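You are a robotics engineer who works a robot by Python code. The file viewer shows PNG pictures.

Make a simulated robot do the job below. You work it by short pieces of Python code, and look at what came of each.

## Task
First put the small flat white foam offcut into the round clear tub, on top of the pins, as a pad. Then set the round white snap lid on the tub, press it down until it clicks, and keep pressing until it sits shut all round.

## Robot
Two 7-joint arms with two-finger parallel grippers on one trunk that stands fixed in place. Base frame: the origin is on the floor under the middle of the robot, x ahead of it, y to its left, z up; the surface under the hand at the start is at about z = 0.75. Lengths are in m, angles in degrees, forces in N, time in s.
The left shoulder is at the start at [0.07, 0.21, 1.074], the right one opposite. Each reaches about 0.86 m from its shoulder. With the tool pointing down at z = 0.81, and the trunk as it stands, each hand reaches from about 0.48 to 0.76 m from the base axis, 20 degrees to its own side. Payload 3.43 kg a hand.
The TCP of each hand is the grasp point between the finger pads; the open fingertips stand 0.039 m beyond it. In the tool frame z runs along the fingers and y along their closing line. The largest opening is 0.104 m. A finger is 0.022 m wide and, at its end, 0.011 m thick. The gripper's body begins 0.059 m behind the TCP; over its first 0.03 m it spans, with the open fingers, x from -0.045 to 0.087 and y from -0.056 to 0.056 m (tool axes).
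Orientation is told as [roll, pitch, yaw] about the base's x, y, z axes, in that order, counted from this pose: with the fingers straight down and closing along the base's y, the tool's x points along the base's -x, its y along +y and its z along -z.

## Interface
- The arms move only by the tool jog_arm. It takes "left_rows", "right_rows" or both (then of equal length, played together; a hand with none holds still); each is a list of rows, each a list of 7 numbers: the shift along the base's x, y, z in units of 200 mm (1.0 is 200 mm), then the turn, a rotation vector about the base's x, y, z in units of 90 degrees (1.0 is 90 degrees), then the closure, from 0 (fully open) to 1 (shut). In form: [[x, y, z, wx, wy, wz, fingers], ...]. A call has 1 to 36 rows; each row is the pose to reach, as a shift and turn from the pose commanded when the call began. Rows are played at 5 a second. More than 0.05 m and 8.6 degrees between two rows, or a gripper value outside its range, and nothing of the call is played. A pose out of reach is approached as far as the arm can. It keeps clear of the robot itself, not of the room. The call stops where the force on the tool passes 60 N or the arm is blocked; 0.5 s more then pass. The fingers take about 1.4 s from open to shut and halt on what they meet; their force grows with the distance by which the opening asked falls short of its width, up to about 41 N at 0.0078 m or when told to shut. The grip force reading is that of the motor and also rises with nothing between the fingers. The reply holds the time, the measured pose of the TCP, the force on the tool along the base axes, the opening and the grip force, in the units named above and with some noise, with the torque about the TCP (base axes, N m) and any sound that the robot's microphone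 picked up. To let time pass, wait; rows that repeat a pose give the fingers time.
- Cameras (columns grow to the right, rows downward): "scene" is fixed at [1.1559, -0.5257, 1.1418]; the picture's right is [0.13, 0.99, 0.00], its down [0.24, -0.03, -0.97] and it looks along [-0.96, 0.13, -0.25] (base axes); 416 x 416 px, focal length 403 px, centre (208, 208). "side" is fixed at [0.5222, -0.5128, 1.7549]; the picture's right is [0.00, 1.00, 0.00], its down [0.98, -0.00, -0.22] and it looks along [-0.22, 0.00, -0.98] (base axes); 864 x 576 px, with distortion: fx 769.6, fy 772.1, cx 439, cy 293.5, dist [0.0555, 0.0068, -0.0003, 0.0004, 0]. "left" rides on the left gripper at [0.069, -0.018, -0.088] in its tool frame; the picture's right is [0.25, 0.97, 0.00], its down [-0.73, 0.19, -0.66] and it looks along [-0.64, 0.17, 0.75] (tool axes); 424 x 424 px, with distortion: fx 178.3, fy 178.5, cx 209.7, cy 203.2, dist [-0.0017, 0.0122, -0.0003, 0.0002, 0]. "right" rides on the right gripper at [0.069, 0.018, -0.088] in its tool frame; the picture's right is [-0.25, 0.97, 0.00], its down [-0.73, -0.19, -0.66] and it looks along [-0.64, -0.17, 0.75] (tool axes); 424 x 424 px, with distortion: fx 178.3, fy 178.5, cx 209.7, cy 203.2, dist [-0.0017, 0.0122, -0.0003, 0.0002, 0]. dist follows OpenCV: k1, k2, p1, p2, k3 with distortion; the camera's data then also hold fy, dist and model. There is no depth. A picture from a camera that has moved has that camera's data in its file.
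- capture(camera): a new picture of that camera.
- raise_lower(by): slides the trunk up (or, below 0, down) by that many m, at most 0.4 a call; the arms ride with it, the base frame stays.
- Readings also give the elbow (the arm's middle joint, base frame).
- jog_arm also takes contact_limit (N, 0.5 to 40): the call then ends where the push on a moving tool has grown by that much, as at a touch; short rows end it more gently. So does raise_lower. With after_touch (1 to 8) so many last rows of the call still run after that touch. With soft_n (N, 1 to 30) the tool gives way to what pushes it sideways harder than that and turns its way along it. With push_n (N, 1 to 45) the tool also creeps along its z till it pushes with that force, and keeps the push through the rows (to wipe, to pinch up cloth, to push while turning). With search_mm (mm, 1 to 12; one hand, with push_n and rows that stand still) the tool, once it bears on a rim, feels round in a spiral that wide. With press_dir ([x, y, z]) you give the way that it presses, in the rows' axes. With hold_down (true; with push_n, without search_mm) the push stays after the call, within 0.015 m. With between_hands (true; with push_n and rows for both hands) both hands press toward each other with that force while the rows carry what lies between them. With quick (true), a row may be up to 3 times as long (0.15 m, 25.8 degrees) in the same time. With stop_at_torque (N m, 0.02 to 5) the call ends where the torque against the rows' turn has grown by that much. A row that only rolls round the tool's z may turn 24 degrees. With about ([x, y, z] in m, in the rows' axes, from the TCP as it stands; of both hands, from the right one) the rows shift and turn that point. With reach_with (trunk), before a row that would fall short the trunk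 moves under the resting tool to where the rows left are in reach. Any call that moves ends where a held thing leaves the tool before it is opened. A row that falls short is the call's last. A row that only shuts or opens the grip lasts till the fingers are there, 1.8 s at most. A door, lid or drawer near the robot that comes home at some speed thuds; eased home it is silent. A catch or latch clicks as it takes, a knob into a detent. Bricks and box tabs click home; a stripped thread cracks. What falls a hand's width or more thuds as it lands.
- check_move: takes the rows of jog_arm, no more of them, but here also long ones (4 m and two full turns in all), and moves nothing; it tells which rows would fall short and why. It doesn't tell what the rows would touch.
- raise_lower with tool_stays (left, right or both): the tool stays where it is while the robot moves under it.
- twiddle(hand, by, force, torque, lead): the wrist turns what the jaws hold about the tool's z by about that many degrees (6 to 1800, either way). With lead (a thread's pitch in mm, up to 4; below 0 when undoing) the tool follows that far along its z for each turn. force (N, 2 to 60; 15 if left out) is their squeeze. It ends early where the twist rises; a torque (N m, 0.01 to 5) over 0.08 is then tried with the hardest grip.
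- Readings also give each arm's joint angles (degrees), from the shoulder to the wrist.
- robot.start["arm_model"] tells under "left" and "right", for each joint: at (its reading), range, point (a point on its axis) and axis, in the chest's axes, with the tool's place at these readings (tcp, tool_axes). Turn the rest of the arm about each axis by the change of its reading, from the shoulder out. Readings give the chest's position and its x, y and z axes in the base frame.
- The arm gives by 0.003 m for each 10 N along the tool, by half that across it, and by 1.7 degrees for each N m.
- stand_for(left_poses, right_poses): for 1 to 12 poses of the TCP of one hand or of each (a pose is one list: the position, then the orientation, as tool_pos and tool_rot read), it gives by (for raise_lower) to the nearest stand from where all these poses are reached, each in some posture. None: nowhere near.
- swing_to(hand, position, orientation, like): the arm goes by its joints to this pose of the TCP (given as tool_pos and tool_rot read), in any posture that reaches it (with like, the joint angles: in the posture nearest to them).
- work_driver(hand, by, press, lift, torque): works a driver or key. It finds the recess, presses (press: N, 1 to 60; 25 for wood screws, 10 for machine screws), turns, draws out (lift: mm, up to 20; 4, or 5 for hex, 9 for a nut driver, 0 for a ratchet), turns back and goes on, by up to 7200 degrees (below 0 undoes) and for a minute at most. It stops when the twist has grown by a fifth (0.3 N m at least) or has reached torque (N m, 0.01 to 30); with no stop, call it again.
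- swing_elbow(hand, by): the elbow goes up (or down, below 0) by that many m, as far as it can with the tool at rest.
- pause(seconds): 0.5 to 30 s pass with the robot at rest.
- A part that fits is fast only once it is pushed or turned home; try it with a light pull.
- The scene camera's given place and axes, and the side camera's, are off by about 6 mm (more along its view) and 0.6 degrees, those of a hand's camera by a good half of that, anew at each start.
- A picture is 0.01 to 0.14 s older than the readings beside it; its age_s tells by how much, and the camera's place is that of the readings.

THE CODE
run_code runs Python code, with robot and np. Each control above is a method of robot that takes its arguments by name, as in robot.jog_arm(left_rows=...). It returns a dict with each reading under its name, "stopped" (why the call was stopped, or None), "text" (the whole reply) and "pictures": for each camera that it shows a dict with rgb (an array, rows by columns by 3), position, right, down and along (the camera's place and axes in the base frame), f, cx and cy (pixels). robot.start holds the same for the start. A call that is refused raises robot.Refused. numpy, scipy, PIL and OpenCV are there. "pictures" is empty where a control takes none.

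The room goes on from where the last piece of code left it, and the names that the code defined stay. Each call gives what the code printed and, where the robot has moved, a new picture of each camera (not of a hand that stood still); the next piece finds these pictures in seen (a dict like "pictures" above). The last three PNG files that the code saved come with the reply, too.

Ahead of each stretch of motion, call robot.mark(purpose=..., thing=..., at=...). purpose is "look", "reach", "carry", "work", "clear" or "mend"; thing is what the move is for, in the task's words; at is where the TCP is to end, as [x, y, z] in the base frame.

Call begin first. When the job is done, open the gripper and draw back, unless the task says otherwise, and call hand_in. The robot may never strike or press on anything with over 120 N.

Request:
begin()

```text
The code runs in /workdir/runs/start0.
time: 0.0
left_tool_pos: [0.3064, -0.0405, 1.1126]
left_tool_rot: [0.0, 0.1, 0.0]
left_force: [0.3, -0.2, 0.3]
left_torque: [0.0, -0.02, 0.02]
left_width: 0.104
left_finger_force: 0.1
left_joint angles: [142.8, 4.4, -83.0, 107.7, -79.2, 52.9, -157.9]
left_elbow: [0.2823, 0.2065, 1.3591]
right_tool_pos: [0.3075, -0.4475, 1.0483]
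right_tool_rot: [0.0, 0.2, 0.0]
right_force: [0.7, -0.1, 0.2]
right_torque: [0.0, -0.01, 0.0]
right_width: 0.1041
right_finger_force: 0.1
right_joint angles: [8.0, 129.2, 8.1, 118.5, -83.7, 41.8, 121.0]
right_elbow: [0.0677, -0.4814, 1.3025]
trunk travel left (down, up): [-0.568, 0.372]
chest position: [0.0014, -0.0016, 1.0733]
chest axes: [[1.0, -0.0002, -0.0023], [0.0002, 1.0, 0.002], [0.0023, -0.002, 1.0]]
at 0 s; pictures: scene, right, left, side
```

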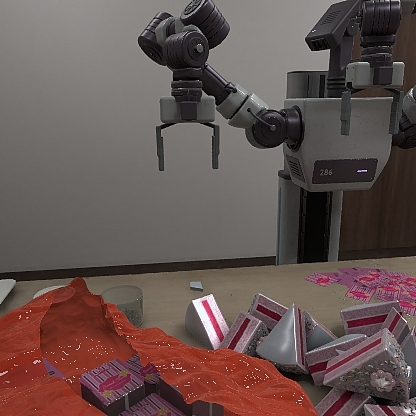

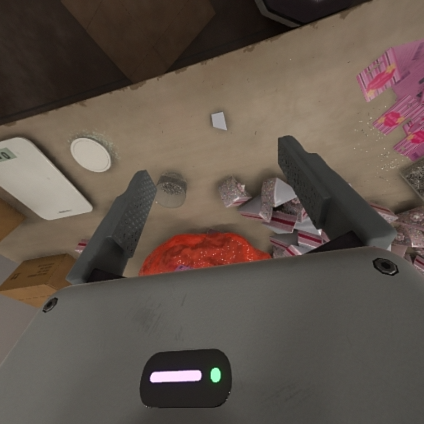

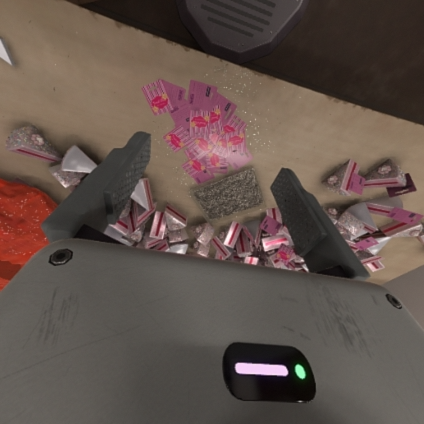

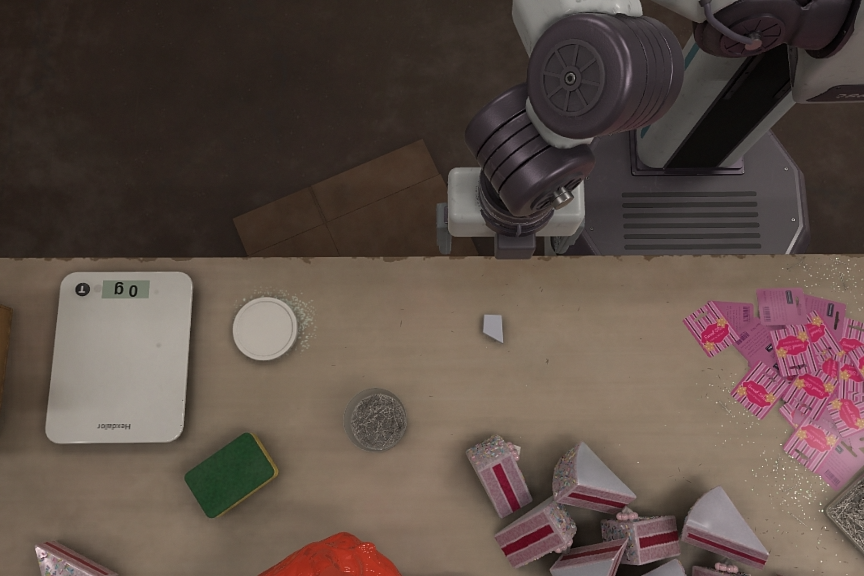

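```python
import cv2, json
from PIL import Image
S=robot.start
print(S.keys())
for k,v in S['pictures'].items():
    print(k,{a:(b if a!='rgb' else b.shape) for a,b in v.items()})
print(S['arm_model']['right'])
def crop(img,box,sc,name):
    x0,y0,x1,y1=box
    c=img[y0:y1,x0:x1]
    c=cv2.resize(c,None,fx=sc,fy=sc,interpolation=cv2.INTER_CUBIC)
    Image.fromarray(np.clip(c,0,255).astype(np.uint8)).save(name)
def avg(cam,n=8):
    ps=[robot.capture(camera=cam) for i in range(n)]
    ps=[p['pictures'][cam] for p in ps]
    p=dict(ps[-1]); p['rgb']=np.mean([q['rgb'].astype(np.float32) for q in ps],0)
    return p
side0=avg('side'); scene0=avg('scene'); right0=avg('right')
crop(side0['rgb'],(215,270,535,470),4,'a.png')
crop(scene0['rgb'],(20,260,220,360),6,'b.png')
crop(right0['rgb'],(55,95,255,225),6,'c.png')
```

```text
dict_keys(['stopped', 'text', 'time', 'left_tool_pos', 'left_tool_rot', 'left_force', 'left_torque', 'left_width', 'left_finger_force', 'left_joint angles', 'left_elbow', 'right_tool_pos', 'right_tool_rot', 'right_force', 'right_torque', 'right_width', 'right_finger_force', 'right_joint angles', 'right_elbow', 'trunk travel left (down, up)', 'chest position', 'chest axes', 'pictures', 'arm_model'])
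scene {'position': array([ 1.1559, -0.5257,  1.1418]), 'right': array([0.1322, 0.9912, 0.    ]), 'down': array([ 0.2438, -0.0325, -0.9693]), 'along': array([-0.9608,  0.1282, -0.246 ]), 'f': 402.7, 'cx': 208.0, 'cy': 208.0, 'age_s': 0.109, 'rgb': (416, 416, 3)}
right {'position': array([ 0.2372, -0.4304,  1.136 ]), 'right': array([0.2522, 0.9676, 0.0011]), 'down': array([ 0.7309, -0.1912,  0.6551]), 'along': array([ 0.6342, -0.1645, -0.7554]), 'f': 178.3, 'cx': 209.7, 'cy': 203.2, 'fy': 178.5, 'dist': array([-0.0017,  0.0122, -0.0003,  0.0002,  0.    ]), 'model': 'radial', 'age_s': 0.105, 'rgb': (424, 424, 3)}
left {'position': array([ 0.2385, -0.059 ,  1.2023]), 'right': array([-2.538e-01,  9.673e-01,  1.000e-04]), 'down': array([0.7299, 0.1914, 0.6563]), 'along': array([ 0.6348,  0.1666, -0.7545]), 'f': 178.3, 'cx': 209.7, 'cy': 203.2, 'fy': 178.5, 'dist': array([-0.0017,  0.0122, -0.0003,  0.0002,  0.    ]), 'model': 'radial', 'age_s': 0.109, 'rgb': (424, 424, 3)}
side {'position': array([ 0.5222, -0.5128,  1.7549]), 'right': array([2.e-04, 1.e+00, 0.e+00]), 'down': array([ 9.764e-01, -2.000e-04, -2.161e-01]), 'along': array([-0.2161,  0.    , -0.9764]), 'f': 769.6, 'cx': 439.0, 'cy': 293.5, 'fy': 772.1, 'dist': array([ 0.0555,  0.0068, -0.0003,  0.0004,  0.    ]), 'model': 'radial', 'age_s': 0.118, 'rgb': (576, 864, 3)}
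{'at': [8.03, 129.17, 8.13, 118.51, -83.66, 41.78, 121.01], 'range': [[-66.0, 170.0], [-23.0, 147.0], [-147.0, 147.0], [2.0, 144.0], [-84.0, 84.0], [-115.0, 115.0], [-172.0, 172.0]], 'point': [[0.0676, -0.1367, 0.0007], [0.0676, -0.2074, 0.0008], [0.058, -0.2899, 0.0676], [0.0649, -0.4795, 0.2309], [0.2752, -0.3988, 0.2333], [0.3013, -0.4422, 0.177], [0.3015, -0.4424, 0.122]], 'axis': [[0.0, -1.0, 0.002], [-0.9899, -0.0003, -0.1419], [-0.0896, -0.774, 0.6268], [-0.2489, 0.6267, 0.7384], [0.3815, -0.6373, 0.6695], [0.8573, 0.5148, 0.0015], [0.0036, -0.003, -1.0]], 'slides': [False, False, False, False, False, False, False], 'tcp': [0.302, -0.4428, -0.0225], 'tool_axes': [[-1.0, 0.0004, -0.0036], [0.0004, 1.0, -0.003], [0.0036, -0.003, -1.0]]}
at 0 s; pictures: a.png, b.png, c.png
```

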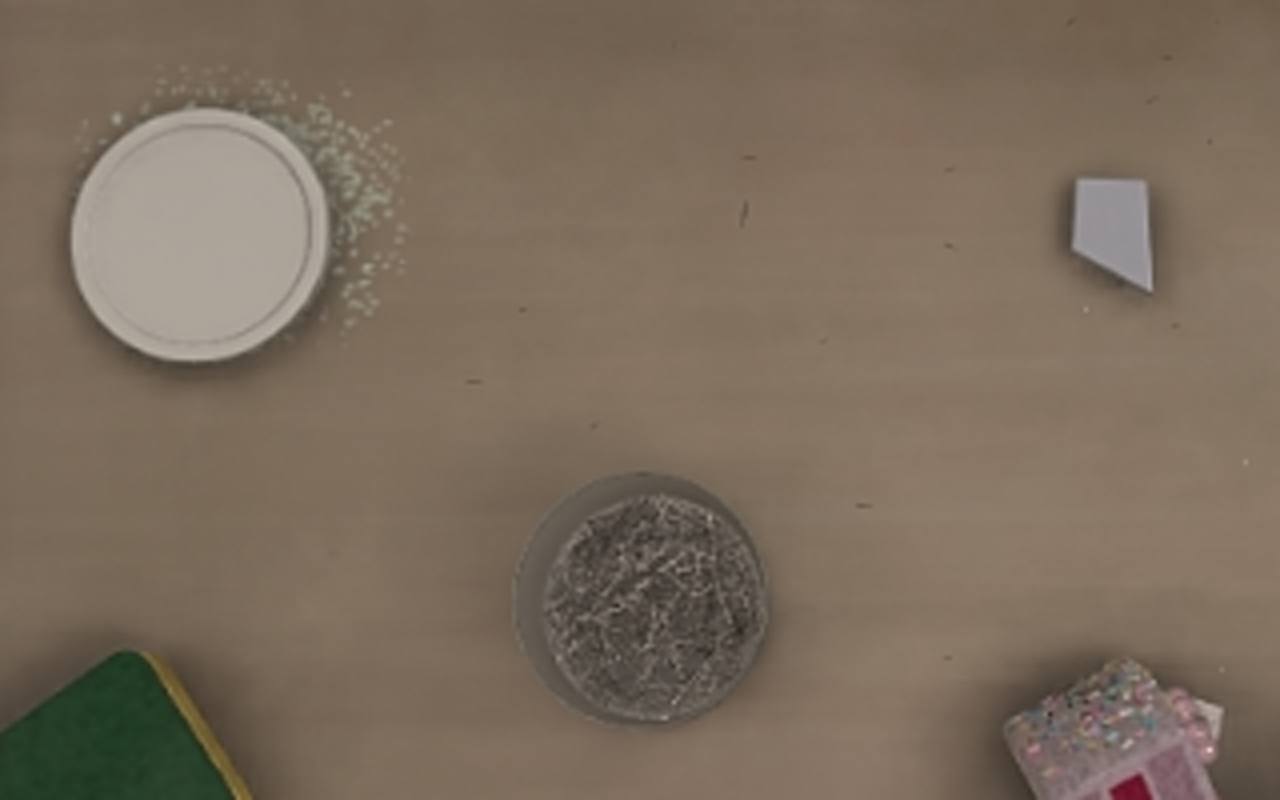

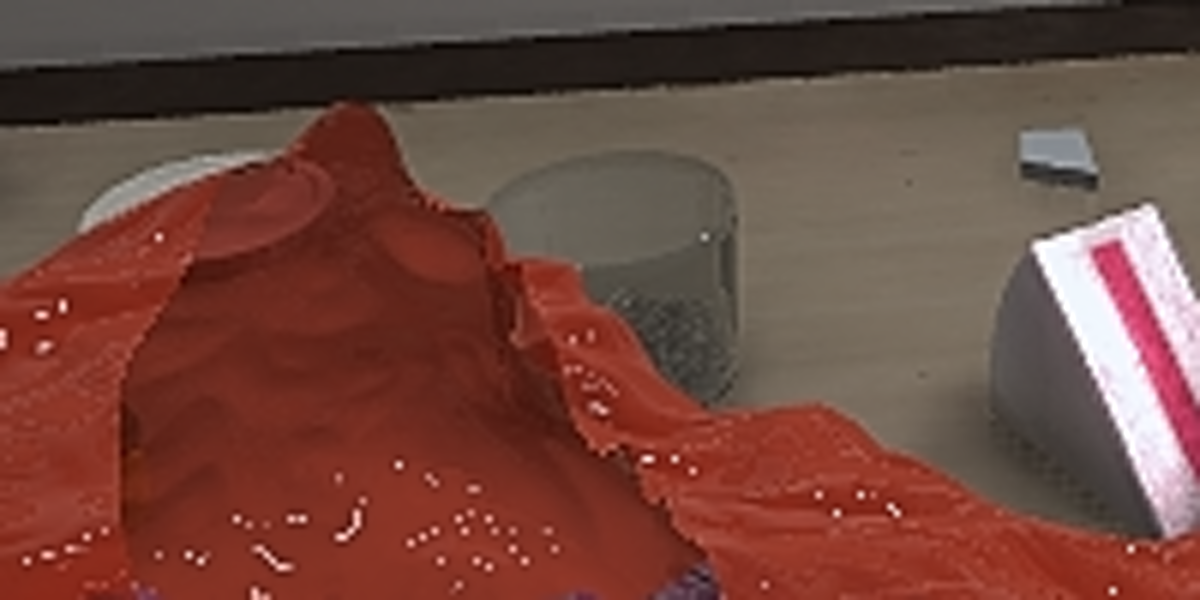

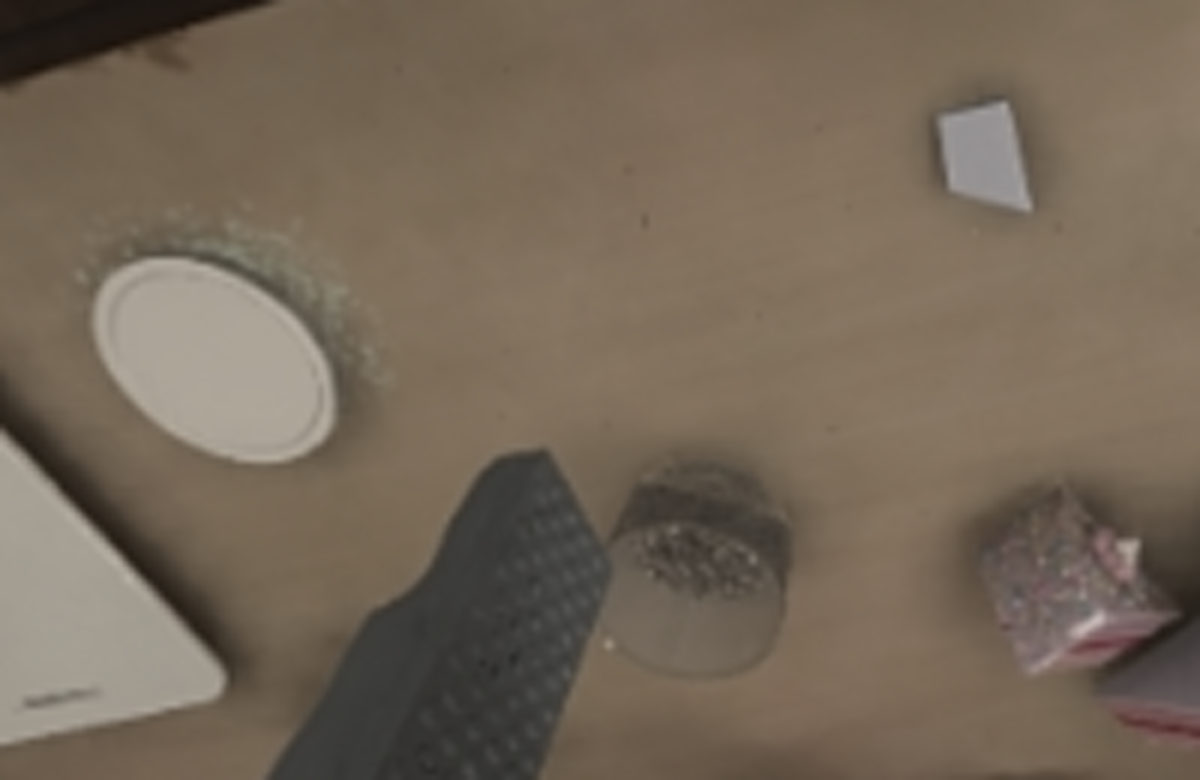

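```python
from scipy.spatial.transform import Rotation as Rot
from scipy.optimize import least_squares
np.set_printoptions(precision=4,suppress=True)
def KD(p):
    K=np.array([[p['f'],0,p['cx']],[0,p.get('fy',p['f']),p['cy']],[0,0,1.]]); D=np.array(p.get('dist',np.zeros(5)),float)
    return K,D
def Rc(p): return np.array([p['right'],p['down'],p['along']],float)
def ray(p,uv):
    K,D=KD(p)
    n=cv2.undistortPoints(np.array(uv,float).reshape(-1,1,2),K,D).reshape(-1,2)
    d=np.c_[n,np.ones(len(n))]@Rc(p)
    return d/np.linalg.norm(d,axis=1,keepdims=True)
def onz(p,uv,z):
    d=ray(p,uv); o=np.array(p['position']); return o+d*((z-o[2])/d[:,2])[:,None]
def proj(p,X):
    K,D=KD(p); X=np.array(X,float).reshape(-1,3)
    c=(X-p['position'])@Rc(p).T
    return cv2.projectPoints(c,np.zeros(3),np.zeros(3),K,D)[0].reshape(-1,2)
def tri(obs):
    A=np.zeros((3,3));b=np.zeros(3)
    for p,uv in obs:
        d=ray(p,uv)[0];M=np.eye(3)-np.outer(d,d);A+=M;b+=M@p['position']
    X=np.linalg.solve(A,b)
    return X,[np.round(proj(p,X)[0]-uv,1) for p,uv in obs]
def un(uv,box,sc): return (np.array(uv,float)+.5)/sc-.5+np.array(box[:2])
fa=un([(1077,179),(1146,180),(1153,293),(1072,248)],(215,270),4)
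fb=un([(1020,130),(1082,128),(1098,176),(1019,158)],(20,260),6)
fc=un([(937,116),(1006,100),(1033,212),(949,190)],(55,95),6)
for i in range(4):
    print(tri([(side0,fa[i]),(scene0,fb[i]),(right0,fc[i])]), tri([(side0,fa[i]),(right0,fc[i])])[0])
for z in (.75,.756):
    print(z);print(onz(side0,fa,z));print(onz(right0,fc,z))
def circ(P):
    A=np.c_[2*P[:,:2],np.ones(len(P))];s=np.linalg.lstsq(A,(P[:,:2]**2).sum(1),rcond=None)[0]
    r=np.sqrt(s[2]+s[0]**2+s[1]**2);return np.array([s[0],s[1],r,np.std(np.hypot(*(P[:,:2]-s[:2]).T))])
la=un([(71,238),(204,108),(330,232),(195,362),(110,145),(295,145),(290,325),(105,325)],(215,270),4)
lc=un([(93,315),(165,256),(337,400),(265,464),(280,303),(140,410)],(55,95),6)
for z in (.75,.76,.77): print('lid',z,circ(onz(side0,la,z)),circ(onz(right0,lc,z)))
ta=un([(513,600),(642,472),(770,600),(640,727)],(215,270),4)
tb=un([(640,150),(738,195),(490,203),(600,266),(700,243)],(20,260),6)
tc=un([(700,679),(786,600),(690,521),(612,560),(640,661)],(55,95),6)
for z in (.79,.80,.81,.82,.83): print('tub',z,circ(onz(side0,ta,z)),circ(onz(scene0,tb,z)),circ(onz(right0,tc,z)))
```

```text
(array([ 0.3303, -0.4543,  0.7635]), [array([-0.3, -0.3]), array([1.2, 0.1]), array([-1.1,  0.4])]) [ 0.3305 -0.4531  0.7614]
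(array([ 0.331 , -0.4316,  0.7636]), [array([-0.2, -0. ]), array([ 1., -0.]), array([-1. ,  0.2])]) [ 0.3311 -0.4305  0.7632]
(array([ 0.368 , -0.43  ,  0.7617]), [array([-0.3, -0. ]), array([ 1.1, -0. ]), array([-1. ,  0.2])]) [ 0.3681 -0.4288  0.7615]
(array([ 0.3534, -0.4564,  0.7632]), [array([-0.4, -0.1]), array([1.4, 0. ]), array([-1.2,  0.3])]) [ 0.3536 -0.4549  0.7621]
0.75
[[ 0.3281 -0.4532  0.75  ]
 [ 0.3285 -0.4303  0.75  ]
 [ 0.3662 -0.4286  0.75  ]
 [ 0.3513 -0.4551  0.75  ]]
[[ 0.3336 -0.453   0.75  ]
 [ 0.3346 -0.4297  0.75  ]
 [ 0.3723 -0.428   0.75  ]
 [ 0.3576 -0.4548  0.75  ]]
0.756
[[ 0.3293 -0.4535  0.756 ]
 [ 0.3296 -0.4308  0.756 ]
 [ 0.3672 -0.4291  0.756 ]
 [ 0.3523 -0.4555  0.756 ]]
[[ 0.3321 -0.4526  0.756 ]
 [ 0.3331 -0.4297  0.756 ]
 [ 0.3702 -0.428   0.756 ]
 [ 0.3557 -0.4544  0.756 ]]
lid 0.75 [ 0.3464 -0.7429  0.0426  0.0004] [ 0.3507 -0.7447  0.0428  0.0002]
lid 0.76 [ 0.3481 -0.7407  0.0421  0.0004] [ 0.3478 -0.7365  0.0417  0.0002]
lid 0.77 [ 0.3499 -0.7384  0.0417  0.0004] [ 0.3448 -0.7284  0.0406  0.0002]
tub 0.79 [ 0.4674 -0.592   0.0392  0.0005] [ 0.4275 -0.5963  0.0407  0.0007] [ 0.4791 -0.5941  0.04    0.0017]
tub 0.8 [ 0.468  -0.5912  0.0388  0.0005] [ 0.4482 -0.5943  0.0396  0.0007] [ 0.4721 -0.5894  0.0389  0.0017]
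tub 0.81 [ 0.4686 -0.5904  0.0384  0.0005] [ 0.469  -0.5923  0.0384  0.0007] [ 0.4651 -0.5846  0.0377  0.0016]
tub 0.82 [ 0.4691 -0.5895  0.038   0.0005] [ 0.4897 -0.5903  0.0373  0.0007] [ 0.4581 -0.5799  0.0365  0.0016]
tub 0.83 [ 0.4697 -0.5887  0.0376  0.0005] [ 0.5104 -0.5883  0.0361  0.0006] [ 0.4511 -0.5752  0.0354  0.0015]
at 0 s; pictures: none, as the robot has not moved
```

```python
crop(scene0['rgb']*1.5,(140,80,240,180),9,'a.png')
crop(right0['rgb']*1.5,(40,110,424,310),3,'b.png')
crop((scene0['rgb']-60)*3,(90,275,160,335),14,'c.png')
P0=np.array(S['right_tool_pos'])
def row(p,base,yaw=0,c=0): return list((np.array(p)-base)/.2)+[0,0,yaw/90,c]
r=robot.check_move(right_rows=[row(p,P0) for p in [(0.345,-.442,.86),(0.345,-.442,.79),(0.345,-.442,.88),(.468,-.59,.88),(.468,-.59,.82),(.468,-.59,.88),(.348,-.74,.86),(.348,-.74,.79),(.348,-.74,.87),(.468,-.59,.87),(.468,-.59,.84)]])
print(r['text'])
print(robot.stand_for(right_poses=[[.345,-.442,.79,0,0,0],[.468,-.59,.82,0,0,0],[.348,-.74,.79,0,0,0]])['text'])
```

```text
every row is in reach
by: 0.0
at 0 s; pictures: scene, side, a.png, b.png, c.png
```

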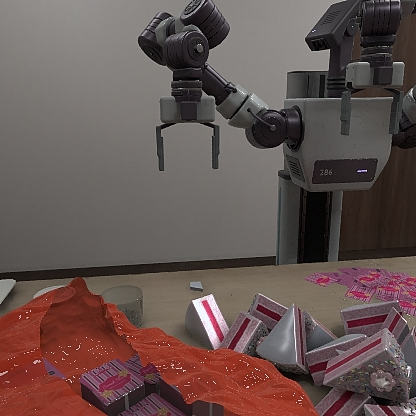

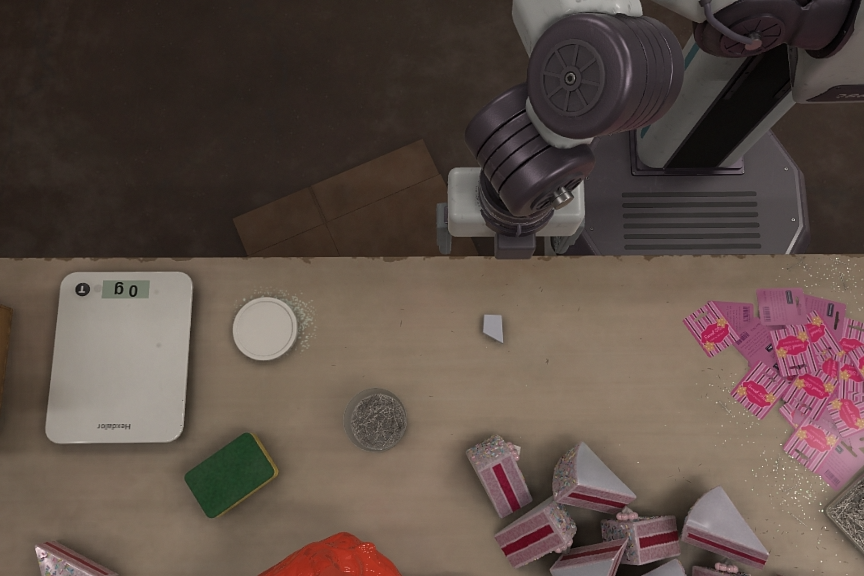

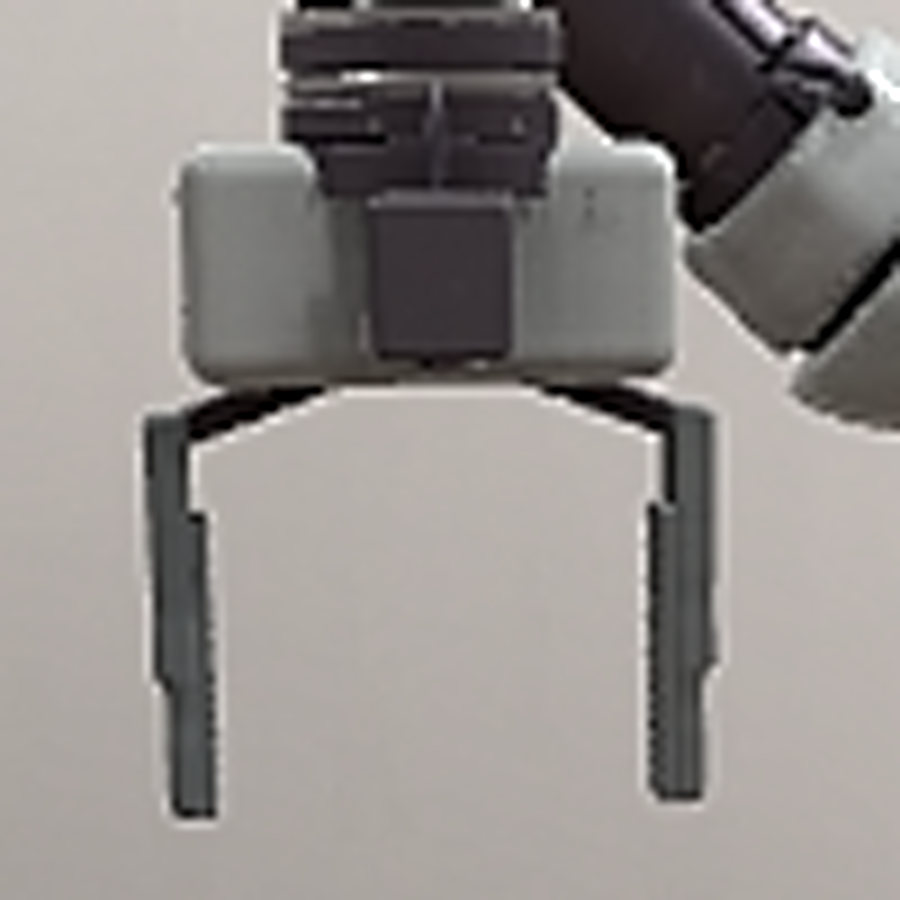

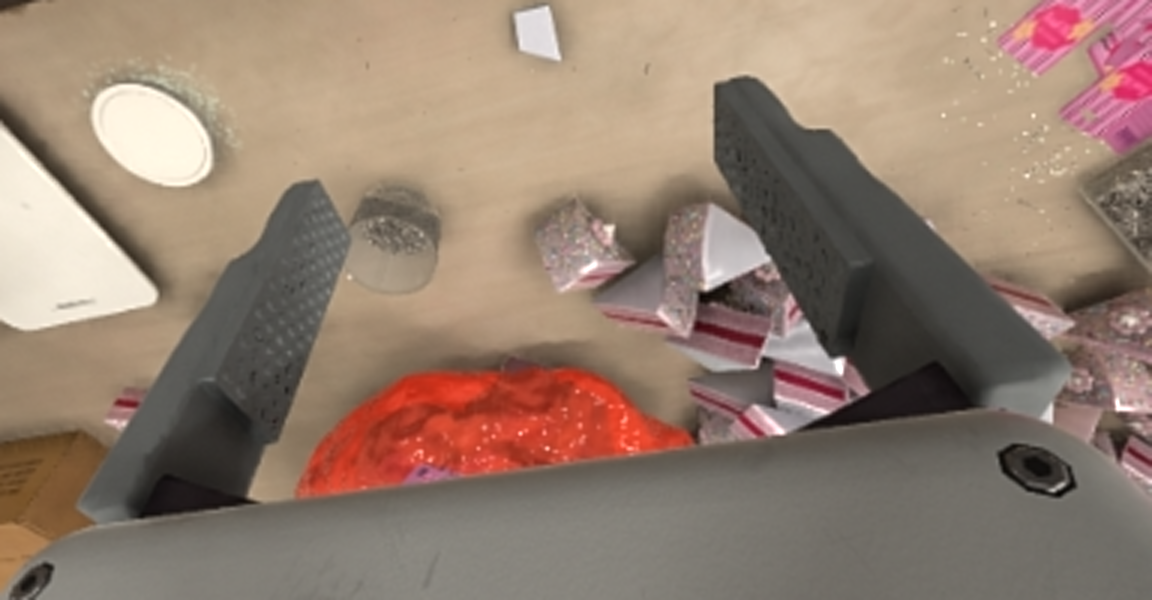

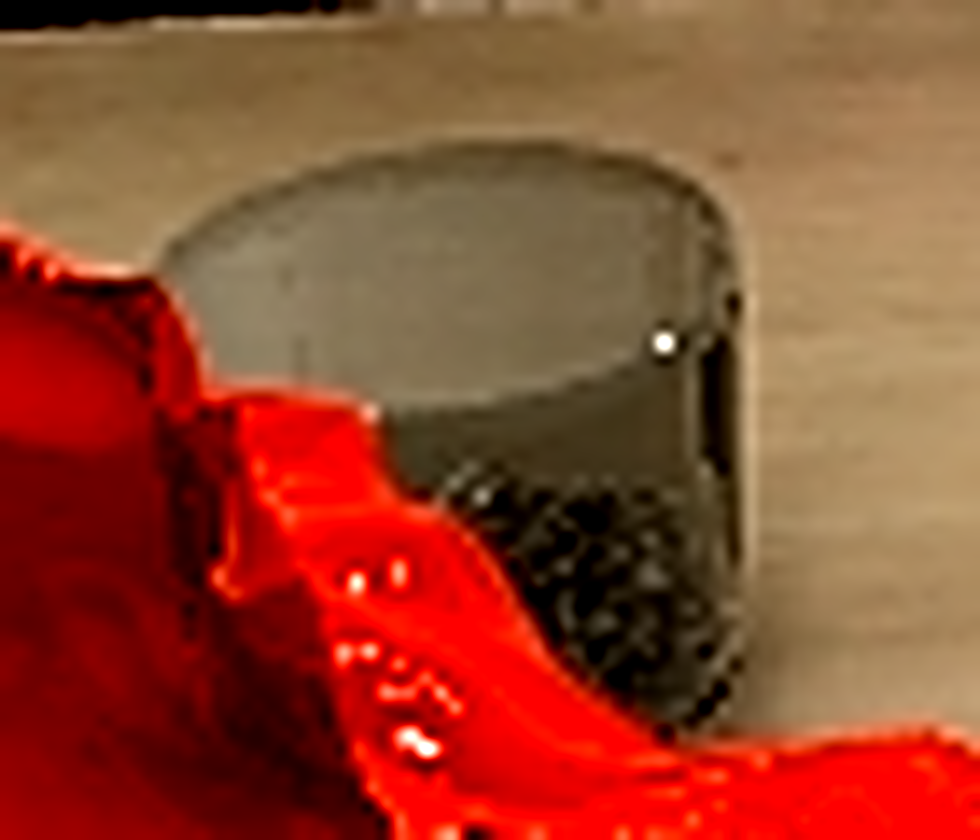

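```python
last=S
def show(r):
    print('stopped:',r['stopped'])
    for l in r['text'].split('\n'):
        if not l.startswith('left') and not l.startswith('chest axes'): print(l)
def jog(rows,**k):
    global last
    r=robot.jog_arm(right_rows=[list(map(float,x)) for x in rows],**k); last=r; show(r); return r
def pos(): return np.array(last['right_tool_pos'])
clos=0.0
def path(pts,c=None,v=0.16,rot=(0,0,0),cspan=(0,1),base=None,n=None):
    """bezier-rounded path from the present pose through control points, eased"""
    global clos
    b=pos() if base is None else np.array(base)
    Q=[b]+[np.array(p,float) for p in pts]
    if len(Q)>2:
        D=[Q[0]]
        for i in range(1,len(Q)-1):
            a,m,e=Q[i-1],Q[i],Q[i+1]
            d=min(0.03,np.linalg.norm(a-m)*.5,np.linalg.norm(e-m)*.5)
            p0=m+(a-m)/np.linalg.norm(a-m)*d;p2=m+(e-m)/np.linalg.norm(e-m)*d
            for t in np.linspace(0,1,12): D.append((1-t)**2*p0+2*t*(1-t)*m+t*t*p2)
        D.append(Q[-1]);Q=D
    Q=np.array(Q);s=np.r_[0,np.cumsum(np.linalg.norm(np.diff(Q,axis=0),axis=1))]
    if n is None: n=max(3,int(np.ceil(s[-1]/v*5*1.5)))
    c0=clos;c1=clos if c is None else c
    rows=[]
    for i in range(1,n+1):
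        t=i/n;e=t*t*(3-2*t)
        p=np.array([np.interp(e*s[-1],s,Q[:,k]) for k in range(3)])
        f=np.clip((t-cspan[0])/(cspan[1]-cspan[0]),0,1)
        rows.append(list((p-b)/.2)+list(np.array(rot)*e/90)+[c0+(c1-c0)*f])
    clos=c1
    return rows
robot.mark(purpose='reach',thing='foam offcut',at=[0.344,-0.442,0.80])
r=jog(path([(0.344,-0.442,0.885)],c=0.58,v=0.2))
side1=avg('side'); scene1=avg('scene'); right1=avg('right')
crop(scene1['rgb']*1.5,(130,160,260,310),7,'a.png')
crop(right1['rgb']*1.3,(0,60,424,330),3,'b.png')
```

```text
stopped: None
time: 2.5
right_tool_pos: [0.3436, -0.442, 0.8855]
right_tool_rot: [0.1, 0.2, 0.0]
right_force: [-0.6, -0.2, 0.4]
right_torque: [-0.01, 0.0, 0.01]
right_width: 0.0437
right_finger_force: 0.1
right_joint angles: [-12.3, 121.7, 1.4, 124.5, -61.7, 18.4, 133.1]
right_elbow: [0.14, -0.5124, 1.2493]
right joints allow a turn about the tool's z of: [40.0, -300.0]
trunk travel left (down, up): [-0.568, 0.372]
chest position: [0.0017, -0.0017, 1.0732]
at 3 s; pictures: scene, right, side, a.png, b.png
```

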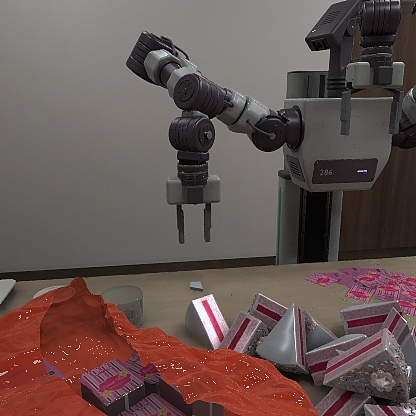

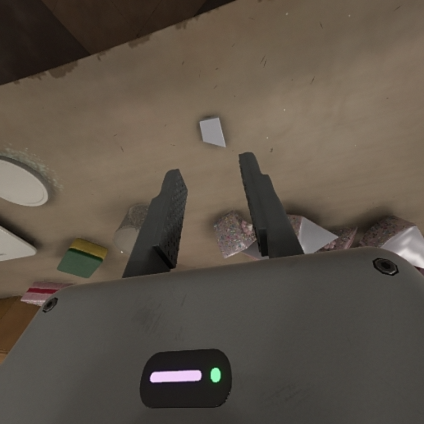

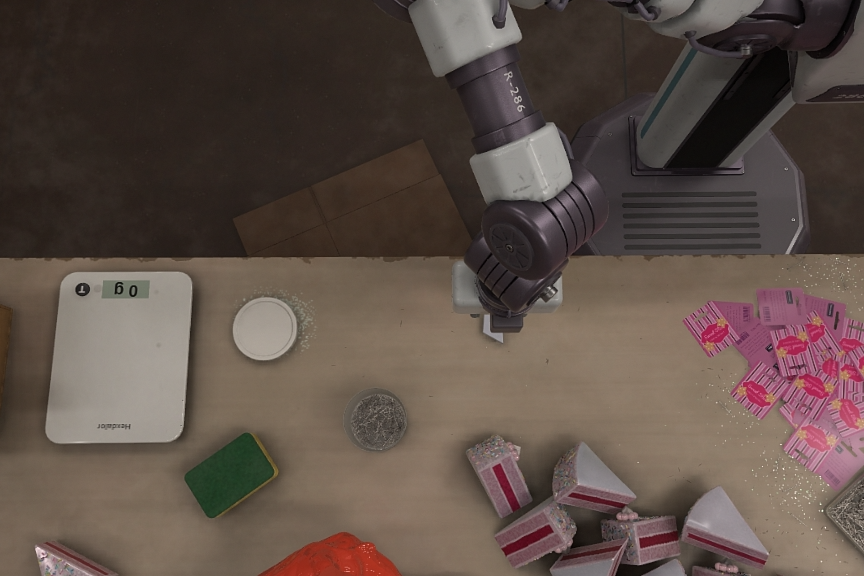

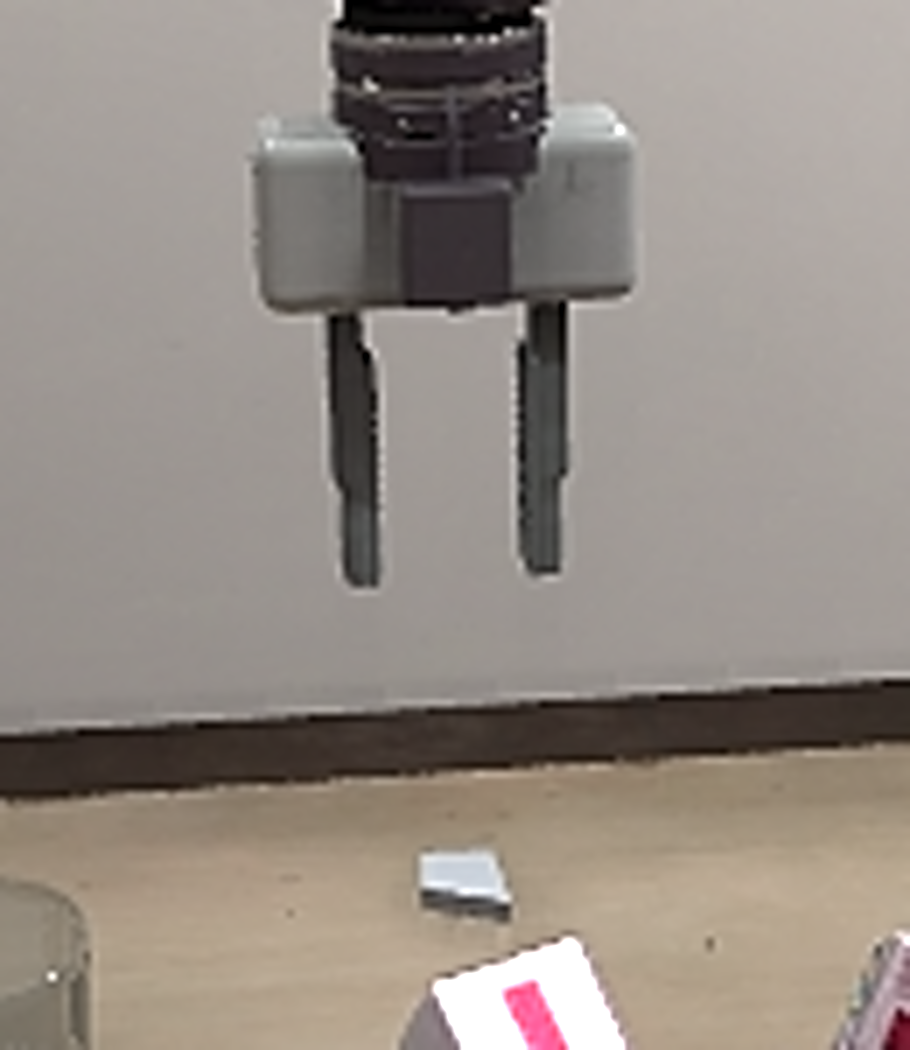

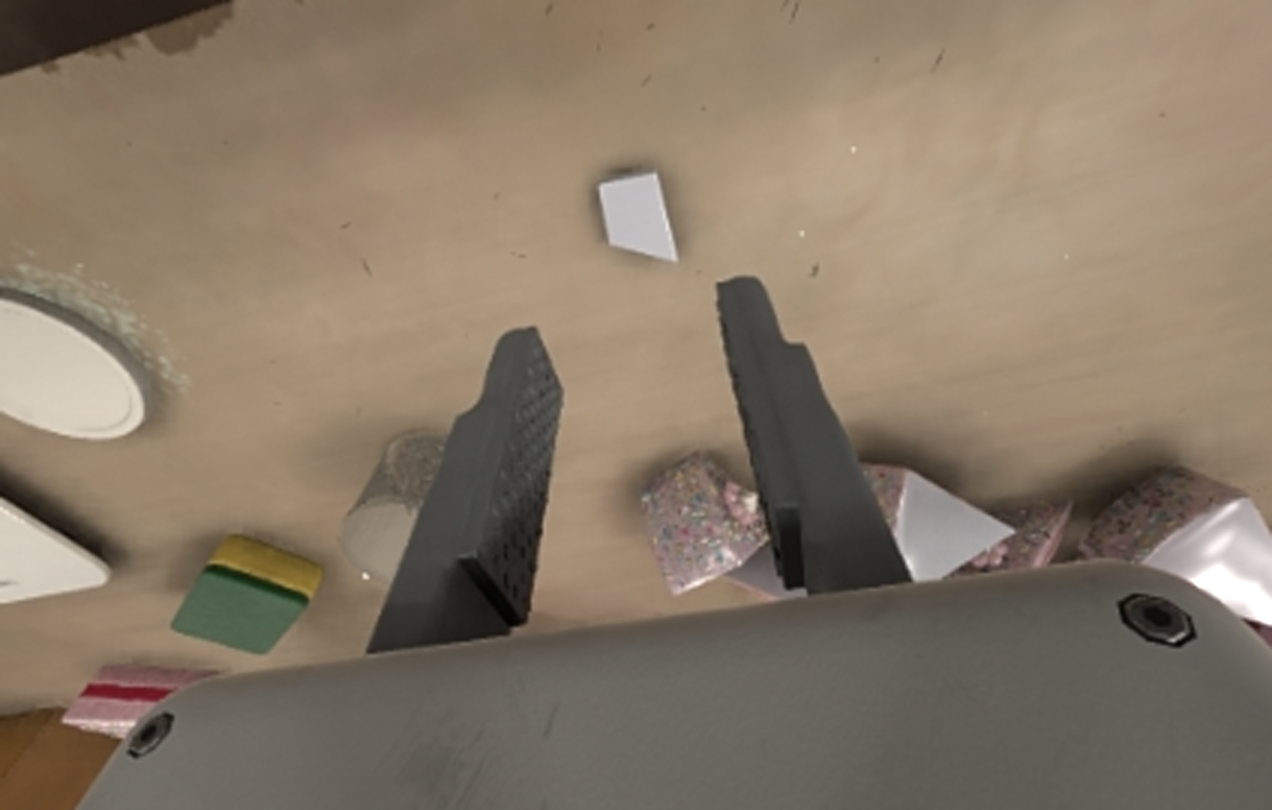

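```python
R0=np.diag([-1.,1,-1])
def toolR(rot): return Rot.from_euler('xyz',rot,degrees=True).as_matrix()@R0
def tips(r):
    w=r['right_width']/2
    L=np.array([[sx*.011,sy*(w+t),.039] for sy in(-1,1) for sx in (1,-1) for t in (0,.011)])
    return np.array(r['right_tool_pos'])+L@toolR(r['right_tool_rot']).T
def over(p,box,sc,name,sets,gain=1.3,off=0,rad=2):
    x0,y0,x1,y1=box
    c=cv2.resize(p['rgb'][y0:y1,x0:x1].astype(np.float32),None,fx=sc,fy=sc,interpolation=cv2.INTER_CUBIC)
    c=np.ascontiguousarray(np.clip((c-off)*gain,0,255).astype(np.uint8))
    cols=[(255,0,0),(0,255,0),(0,80,255),(255,255,0),(255,0,255)]
    for X,col in zip(sets,cols):
        for u in proj(p,X):
            q=(u-[x0,y0]+.5)*sc-.5
            if abs(q).max()<5000: cv2.circle(c,(int(round(q[0])),int(round(q[1]))),rad,col,-1)
    Image.fromarray(c).save(name)
r1=r
F=np.array([tri([(side0,fa[i]),(scene0,fb[i]),(right0,fc[i])])[0] for i in range(4)])
over(right1,(150,100,280,215),9,'a.png',[tips(r1),F],gain=1.5,rad=3)
over(right0,(120,100,320,215),7,'b.png',[tips(S),F],gain=1.5,rad=3)
over(scene1,(165,215,225,300),10,'c.png',[tips(r1),F],rad=3)
print(proj(scene0,tips(S)), un([(173,818),(216,818),(652,801),(703,801)],(140,80),9))
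```

```text
[[167.0138 169.6777]
 [161.8433 169.7822]
 [167.3773 171.3199]
 [162.0774 171.4298]
 [215.1202 168.7053]
 [220.1179 168.6042]
 [216.6677 170.2978]
 [221.7862 170.1916]] [[158.7778 170.4444]
 [163.5556 170.4444]
 [212.     168.5556]
 [217.6667 168.5556]]
at 3 s; pictures: a.png, b.png, c.png
```

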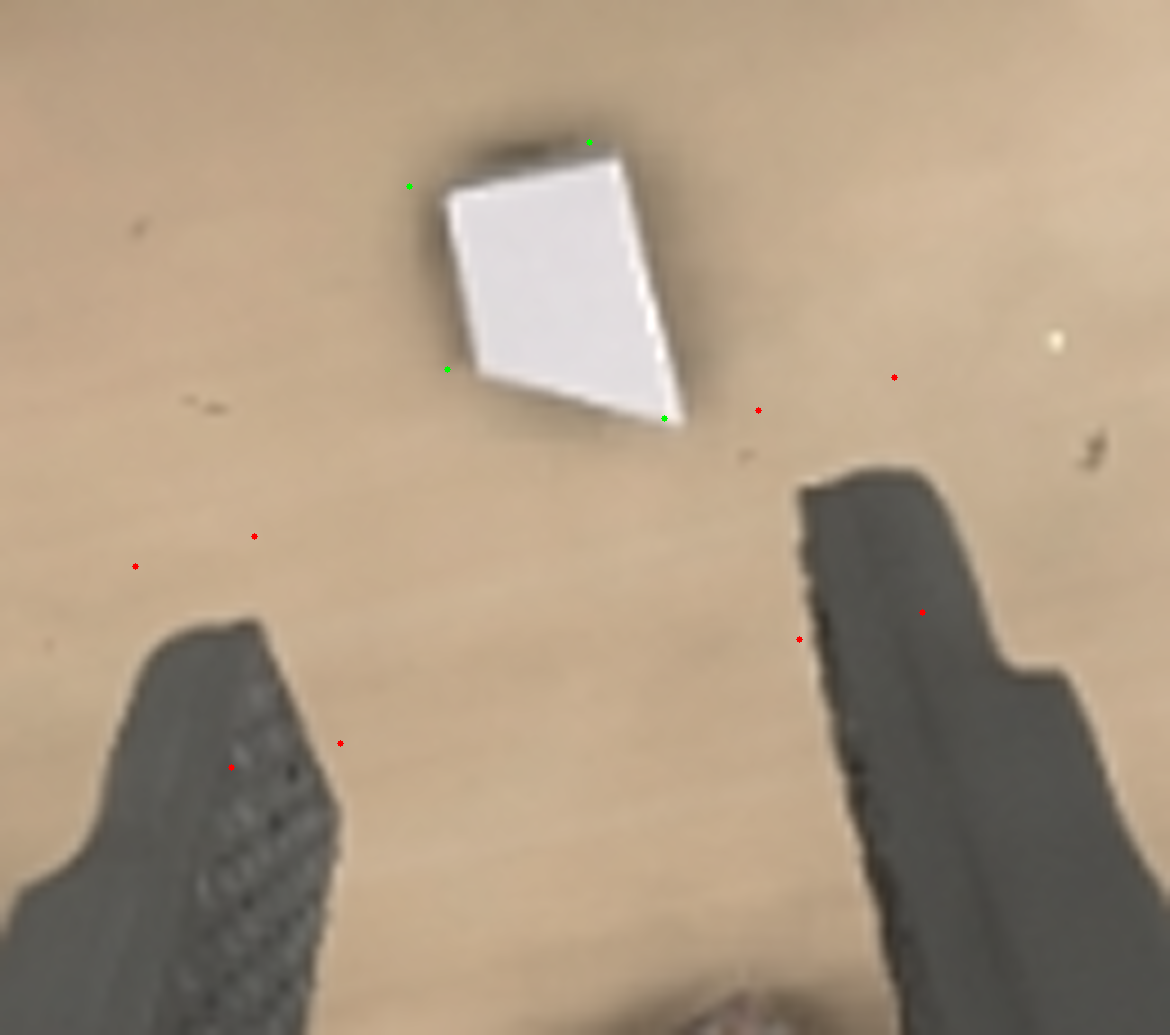

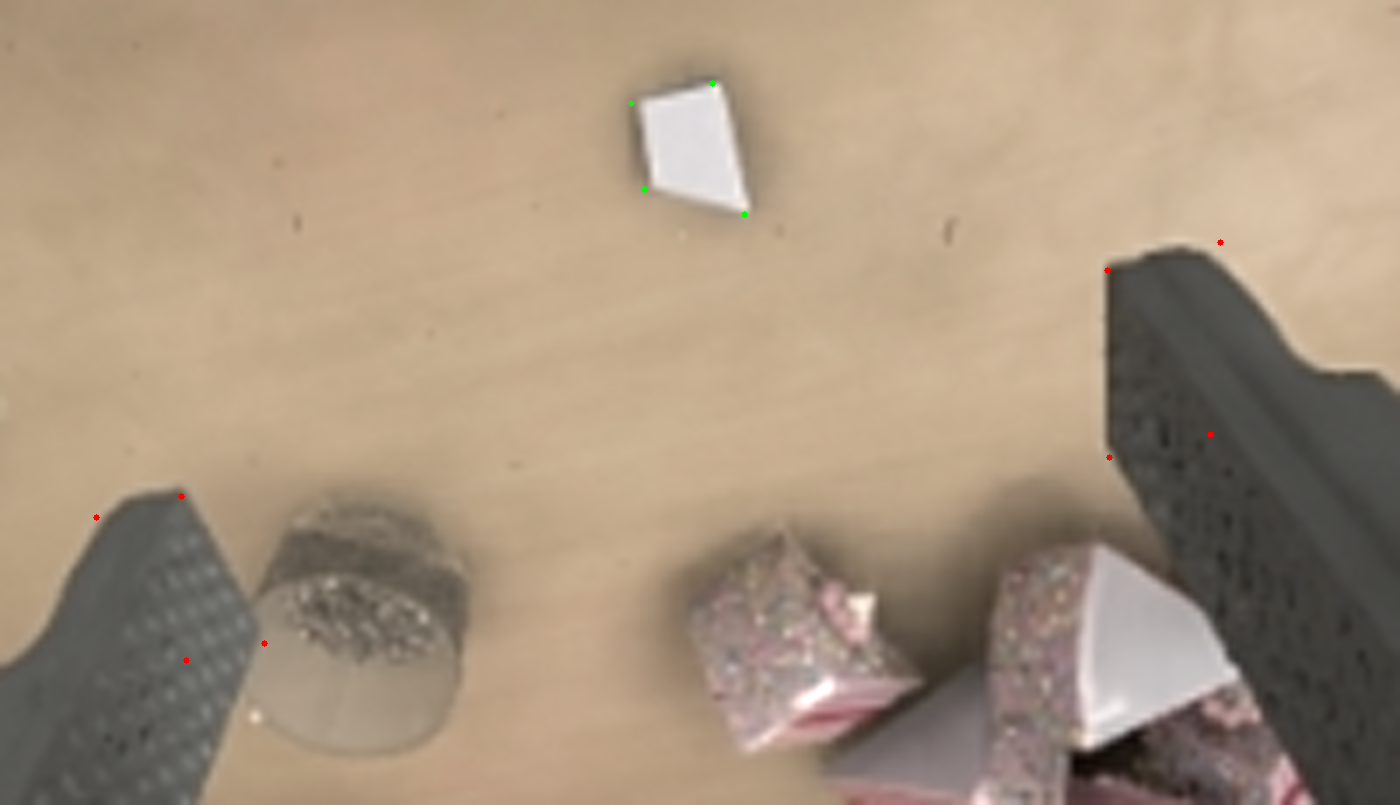

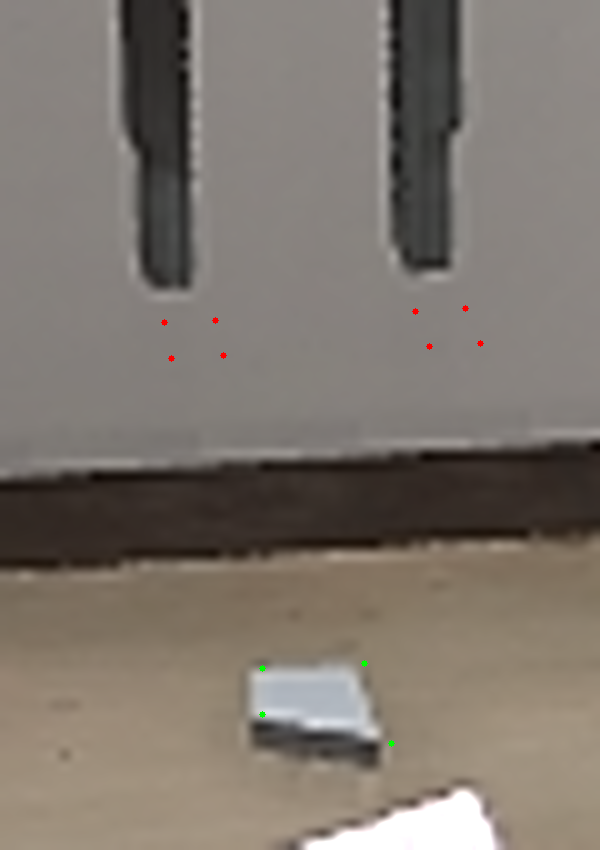

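```python
fd=un([(444,192),(621,156),(685,428),(478,374)],(150,100),9)
views={'side':(side0,'side',None),'scene':(scene0,'scene',None),'r0':(right0,'hand',S),'r1':(right1,'hand',r1)}
pts={}
for i in range(4): pts['f%d'%i]={'side':fa[i],'scene':fb[i],'r0':fc[i],'r1':fd[i]}
# table specks
pts['t0']={'side':un((744,214),(215,270),4),'r0':un((297,223),(120,100),7),'r1':un((366,267),(0,60),3)}
pts['t1']={'side':un((863,506),(215,270),4),'r0':un((516,465),(120,100),7)}
pts['t2']={'side':un((1086,310),(215,270),4),'r0':un((682,235),(120,100),7)}
pts['t3']={'side':un((1176,326),(215,270),4),'r0':un((780,231),(120,100),7),'r1':un((745,456),(150,100),9)}
pts['t4']={'side':un((950,246),(215,270),4),'r1':un((214,408),(150,100),9)}
pts['t5']={'side':un((950,169),(215,270),4),'r1':un((138,232),(150,100),9)}
pts['t6']={'r0':un((949,231),(120,100),7),'r1':un((1095,452),(150,100),9),'scene':un((710,944),(130,160),7)}
# finger tip inner corners: (view, reading, sx, sy, uv)
tipobs=[('r0',S,1,-1,un((182,488),(120,100),7)),('r0',S,-1,-1,un((258,622),(120,100),7)),('r0',S,1,1,un((1106,263),(120,100),7)),('r0',S,-1,1,un((1107,442),(120,100),7)),
('r1',r1,1,-1,un((258,618),(150,100),9)),('r1',r1,-1,-1,un((342,815),(150,100),9)),('r1',r1,1,1,un((796,488),(150,100),9)),
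('scene',S,-1,-1,un((216,818),(140,80),9)),('scene',S,-1,1,un((661,801),(140,80),9)),
('scene',r1,-1,-1,un((193,289),(165,215),10)),('scene',r1,-1,1,un((405,272),(165,215),10))]
def corr(p,kind,rd,x):
    i={'hand':0,'side':6,'scene':12}[kind];t=x[i:i+3];w=x[i+3:i+6]
    q=dict(p);R=Rc(p)
    q['position']=np.array(p['position'])+t@R
    R2=Rot.from_rotvec(w).as_matrix()@R
    q['right'],q['down'],q['along']=R2
    return q
def bundle(extra=None):
    names=list(pts)
    X0=np.array([tri([(views[v][0],uv) for v,uv in pts[n].items()])[0] for n in names])
    def res(x):
        V={k:corr(*v,x) for k,v in views.items()}
        slope,hw,zt,zf=x[18:22];X=x[22:].reshape(-1,3);o=[]
        o+=list(x[0:3]/.0025)+list(x[3:6]/.004)+list(x[6:9]/[.004,.004,.008])+list(x[9:12]/.007)+list(x[12:15]/[.004,.004,.008])+list(x[15:18]/.007)
        o.append((hw-.011)/.0005)
        for n,P in zip(names,X):
            for v,uv in pts[n].items(): o+=list((proj(V[v],P)[0]-uv)/.4)
            if n[0]=='t': o.append((P[2]-zt)/.0003)
            if n[0]=='f': o.append((P[2]-zf)/.0003)
        for v,rd,sx,sy,uv in tipobs:
            w=rd['right_width'];P=np.array(rd['right_tool_pos'])+toolR(rd['right_tool_rot'])@[sx*hw,sy*w/2,.039-slope*(.104-w)]
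            o+=list((proj(V[v],P)[0]-uv)/.6)
        if extra: o+=extra(x)
        return np.array(o)
    s=least_squares(res,np.r_[np.zeros(18),.2,.011,.75,.757,X0.ravel()],x_scale=.001,loss='soft_l1',f_scale=2)
    sd=np.sqrt(np.diag(np.linalg.inv(s.jac.T@s.jac)))
    print('cost',s.cost,len(s.fun));print(s.x[:18].reshape(3,6));print('slope,hw,zt,zf',s.x[18:22],sd[18:22])
    return s.x,dict(zip(names,s.x[22:].reshape(-1,3)))
cal,PX=bundle()
for k,v in PX.items(): print(k,v)
```

```text
cost 30.637756135225583 118
[[-0.0021  0.0004 -0.0021  0.0093 -0.0087 -0.0005]
 [ 0.0006  0.0009  0.0112  0.0032 -0.0027 -0.0049]
 [ 0.0019 -0.0003  0.0015  0.0035 -0.0055 -0.0076]]
slope,hw,zt,zf [0.2419 0.0104 0.7543 0.7621] [0.011  0.0002 0.0014 0.0013]
f0 [ 0.3341 -0.4514  0.7621]
f1 [ 0.3352 -0.4289  0.7621]
f2 [ 0.372  -0.4276  0.7619]
f3 [ 0.3573 -0.4536  0.7621]
t0 [ 0.3439 -0.5594  0.7542]
t1 [ 0.4387 -0.5213  0.7543]
t2 [ 0.3762 -0.4487  0.7543]
t3 [ 0.3818 -0.4199  0.7543]
t4 [ 0.3554 -0.4923  0.7543]
t5 [ 0.3303 -0.4925  0.7544]
t6 [ 0.3944 -0.3705  0.7543]
at 3 s; pictures: none, as the robot has not moved
```

```python
robot.mark(purpose='reach',thing='foam offcut',at=[0.347,-0.4405,0.777])
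r=jog(path([(0.347,-0.4405,0.792)],c=1-0.035/0.104,v=0.15,rot=(0,0,-1.7)))
r2=r; right2=avg('right'); scene2=avg('scene')
F=np.array([PX['f%d'%i] for i in range(4)])
over(corr(right2,'hand',r2,cal),(150,110,280,225),9,'a.png',[F],gain=1.5,rad=3)
over(corr(scene2,'scene',r2,cal),(165,245,225,310),12,'b.png',[F],rad=2)
```

```text
stopped: None
time: 4.2
right_tool_pos: [0.3434, -0.4379, 0.7919]
right_tool_rot: [0.4, 0.0, -1.6]
right_force: [-0.2, -0.3, 0.5]
right_torque: [-0.01, -0.01, 0.02]
right_width: 0.0341
right_finger_force: 0.1
right_joint angles: [-30.6, 116.6, 4.2, 123.0, -53.8, 4.6, 134.3]
right_elbow: [0.1777, -0.5256, 1.196]
right joints allow a turn about the tool's z of: [40.0, -310.0]
trunk travel left (down, up): [-0.568, 0.372]
chest position: [0.0019, -0.0017, 1.0732]
at 4 s; pictures: scene, right, side, a.png, b.png
```

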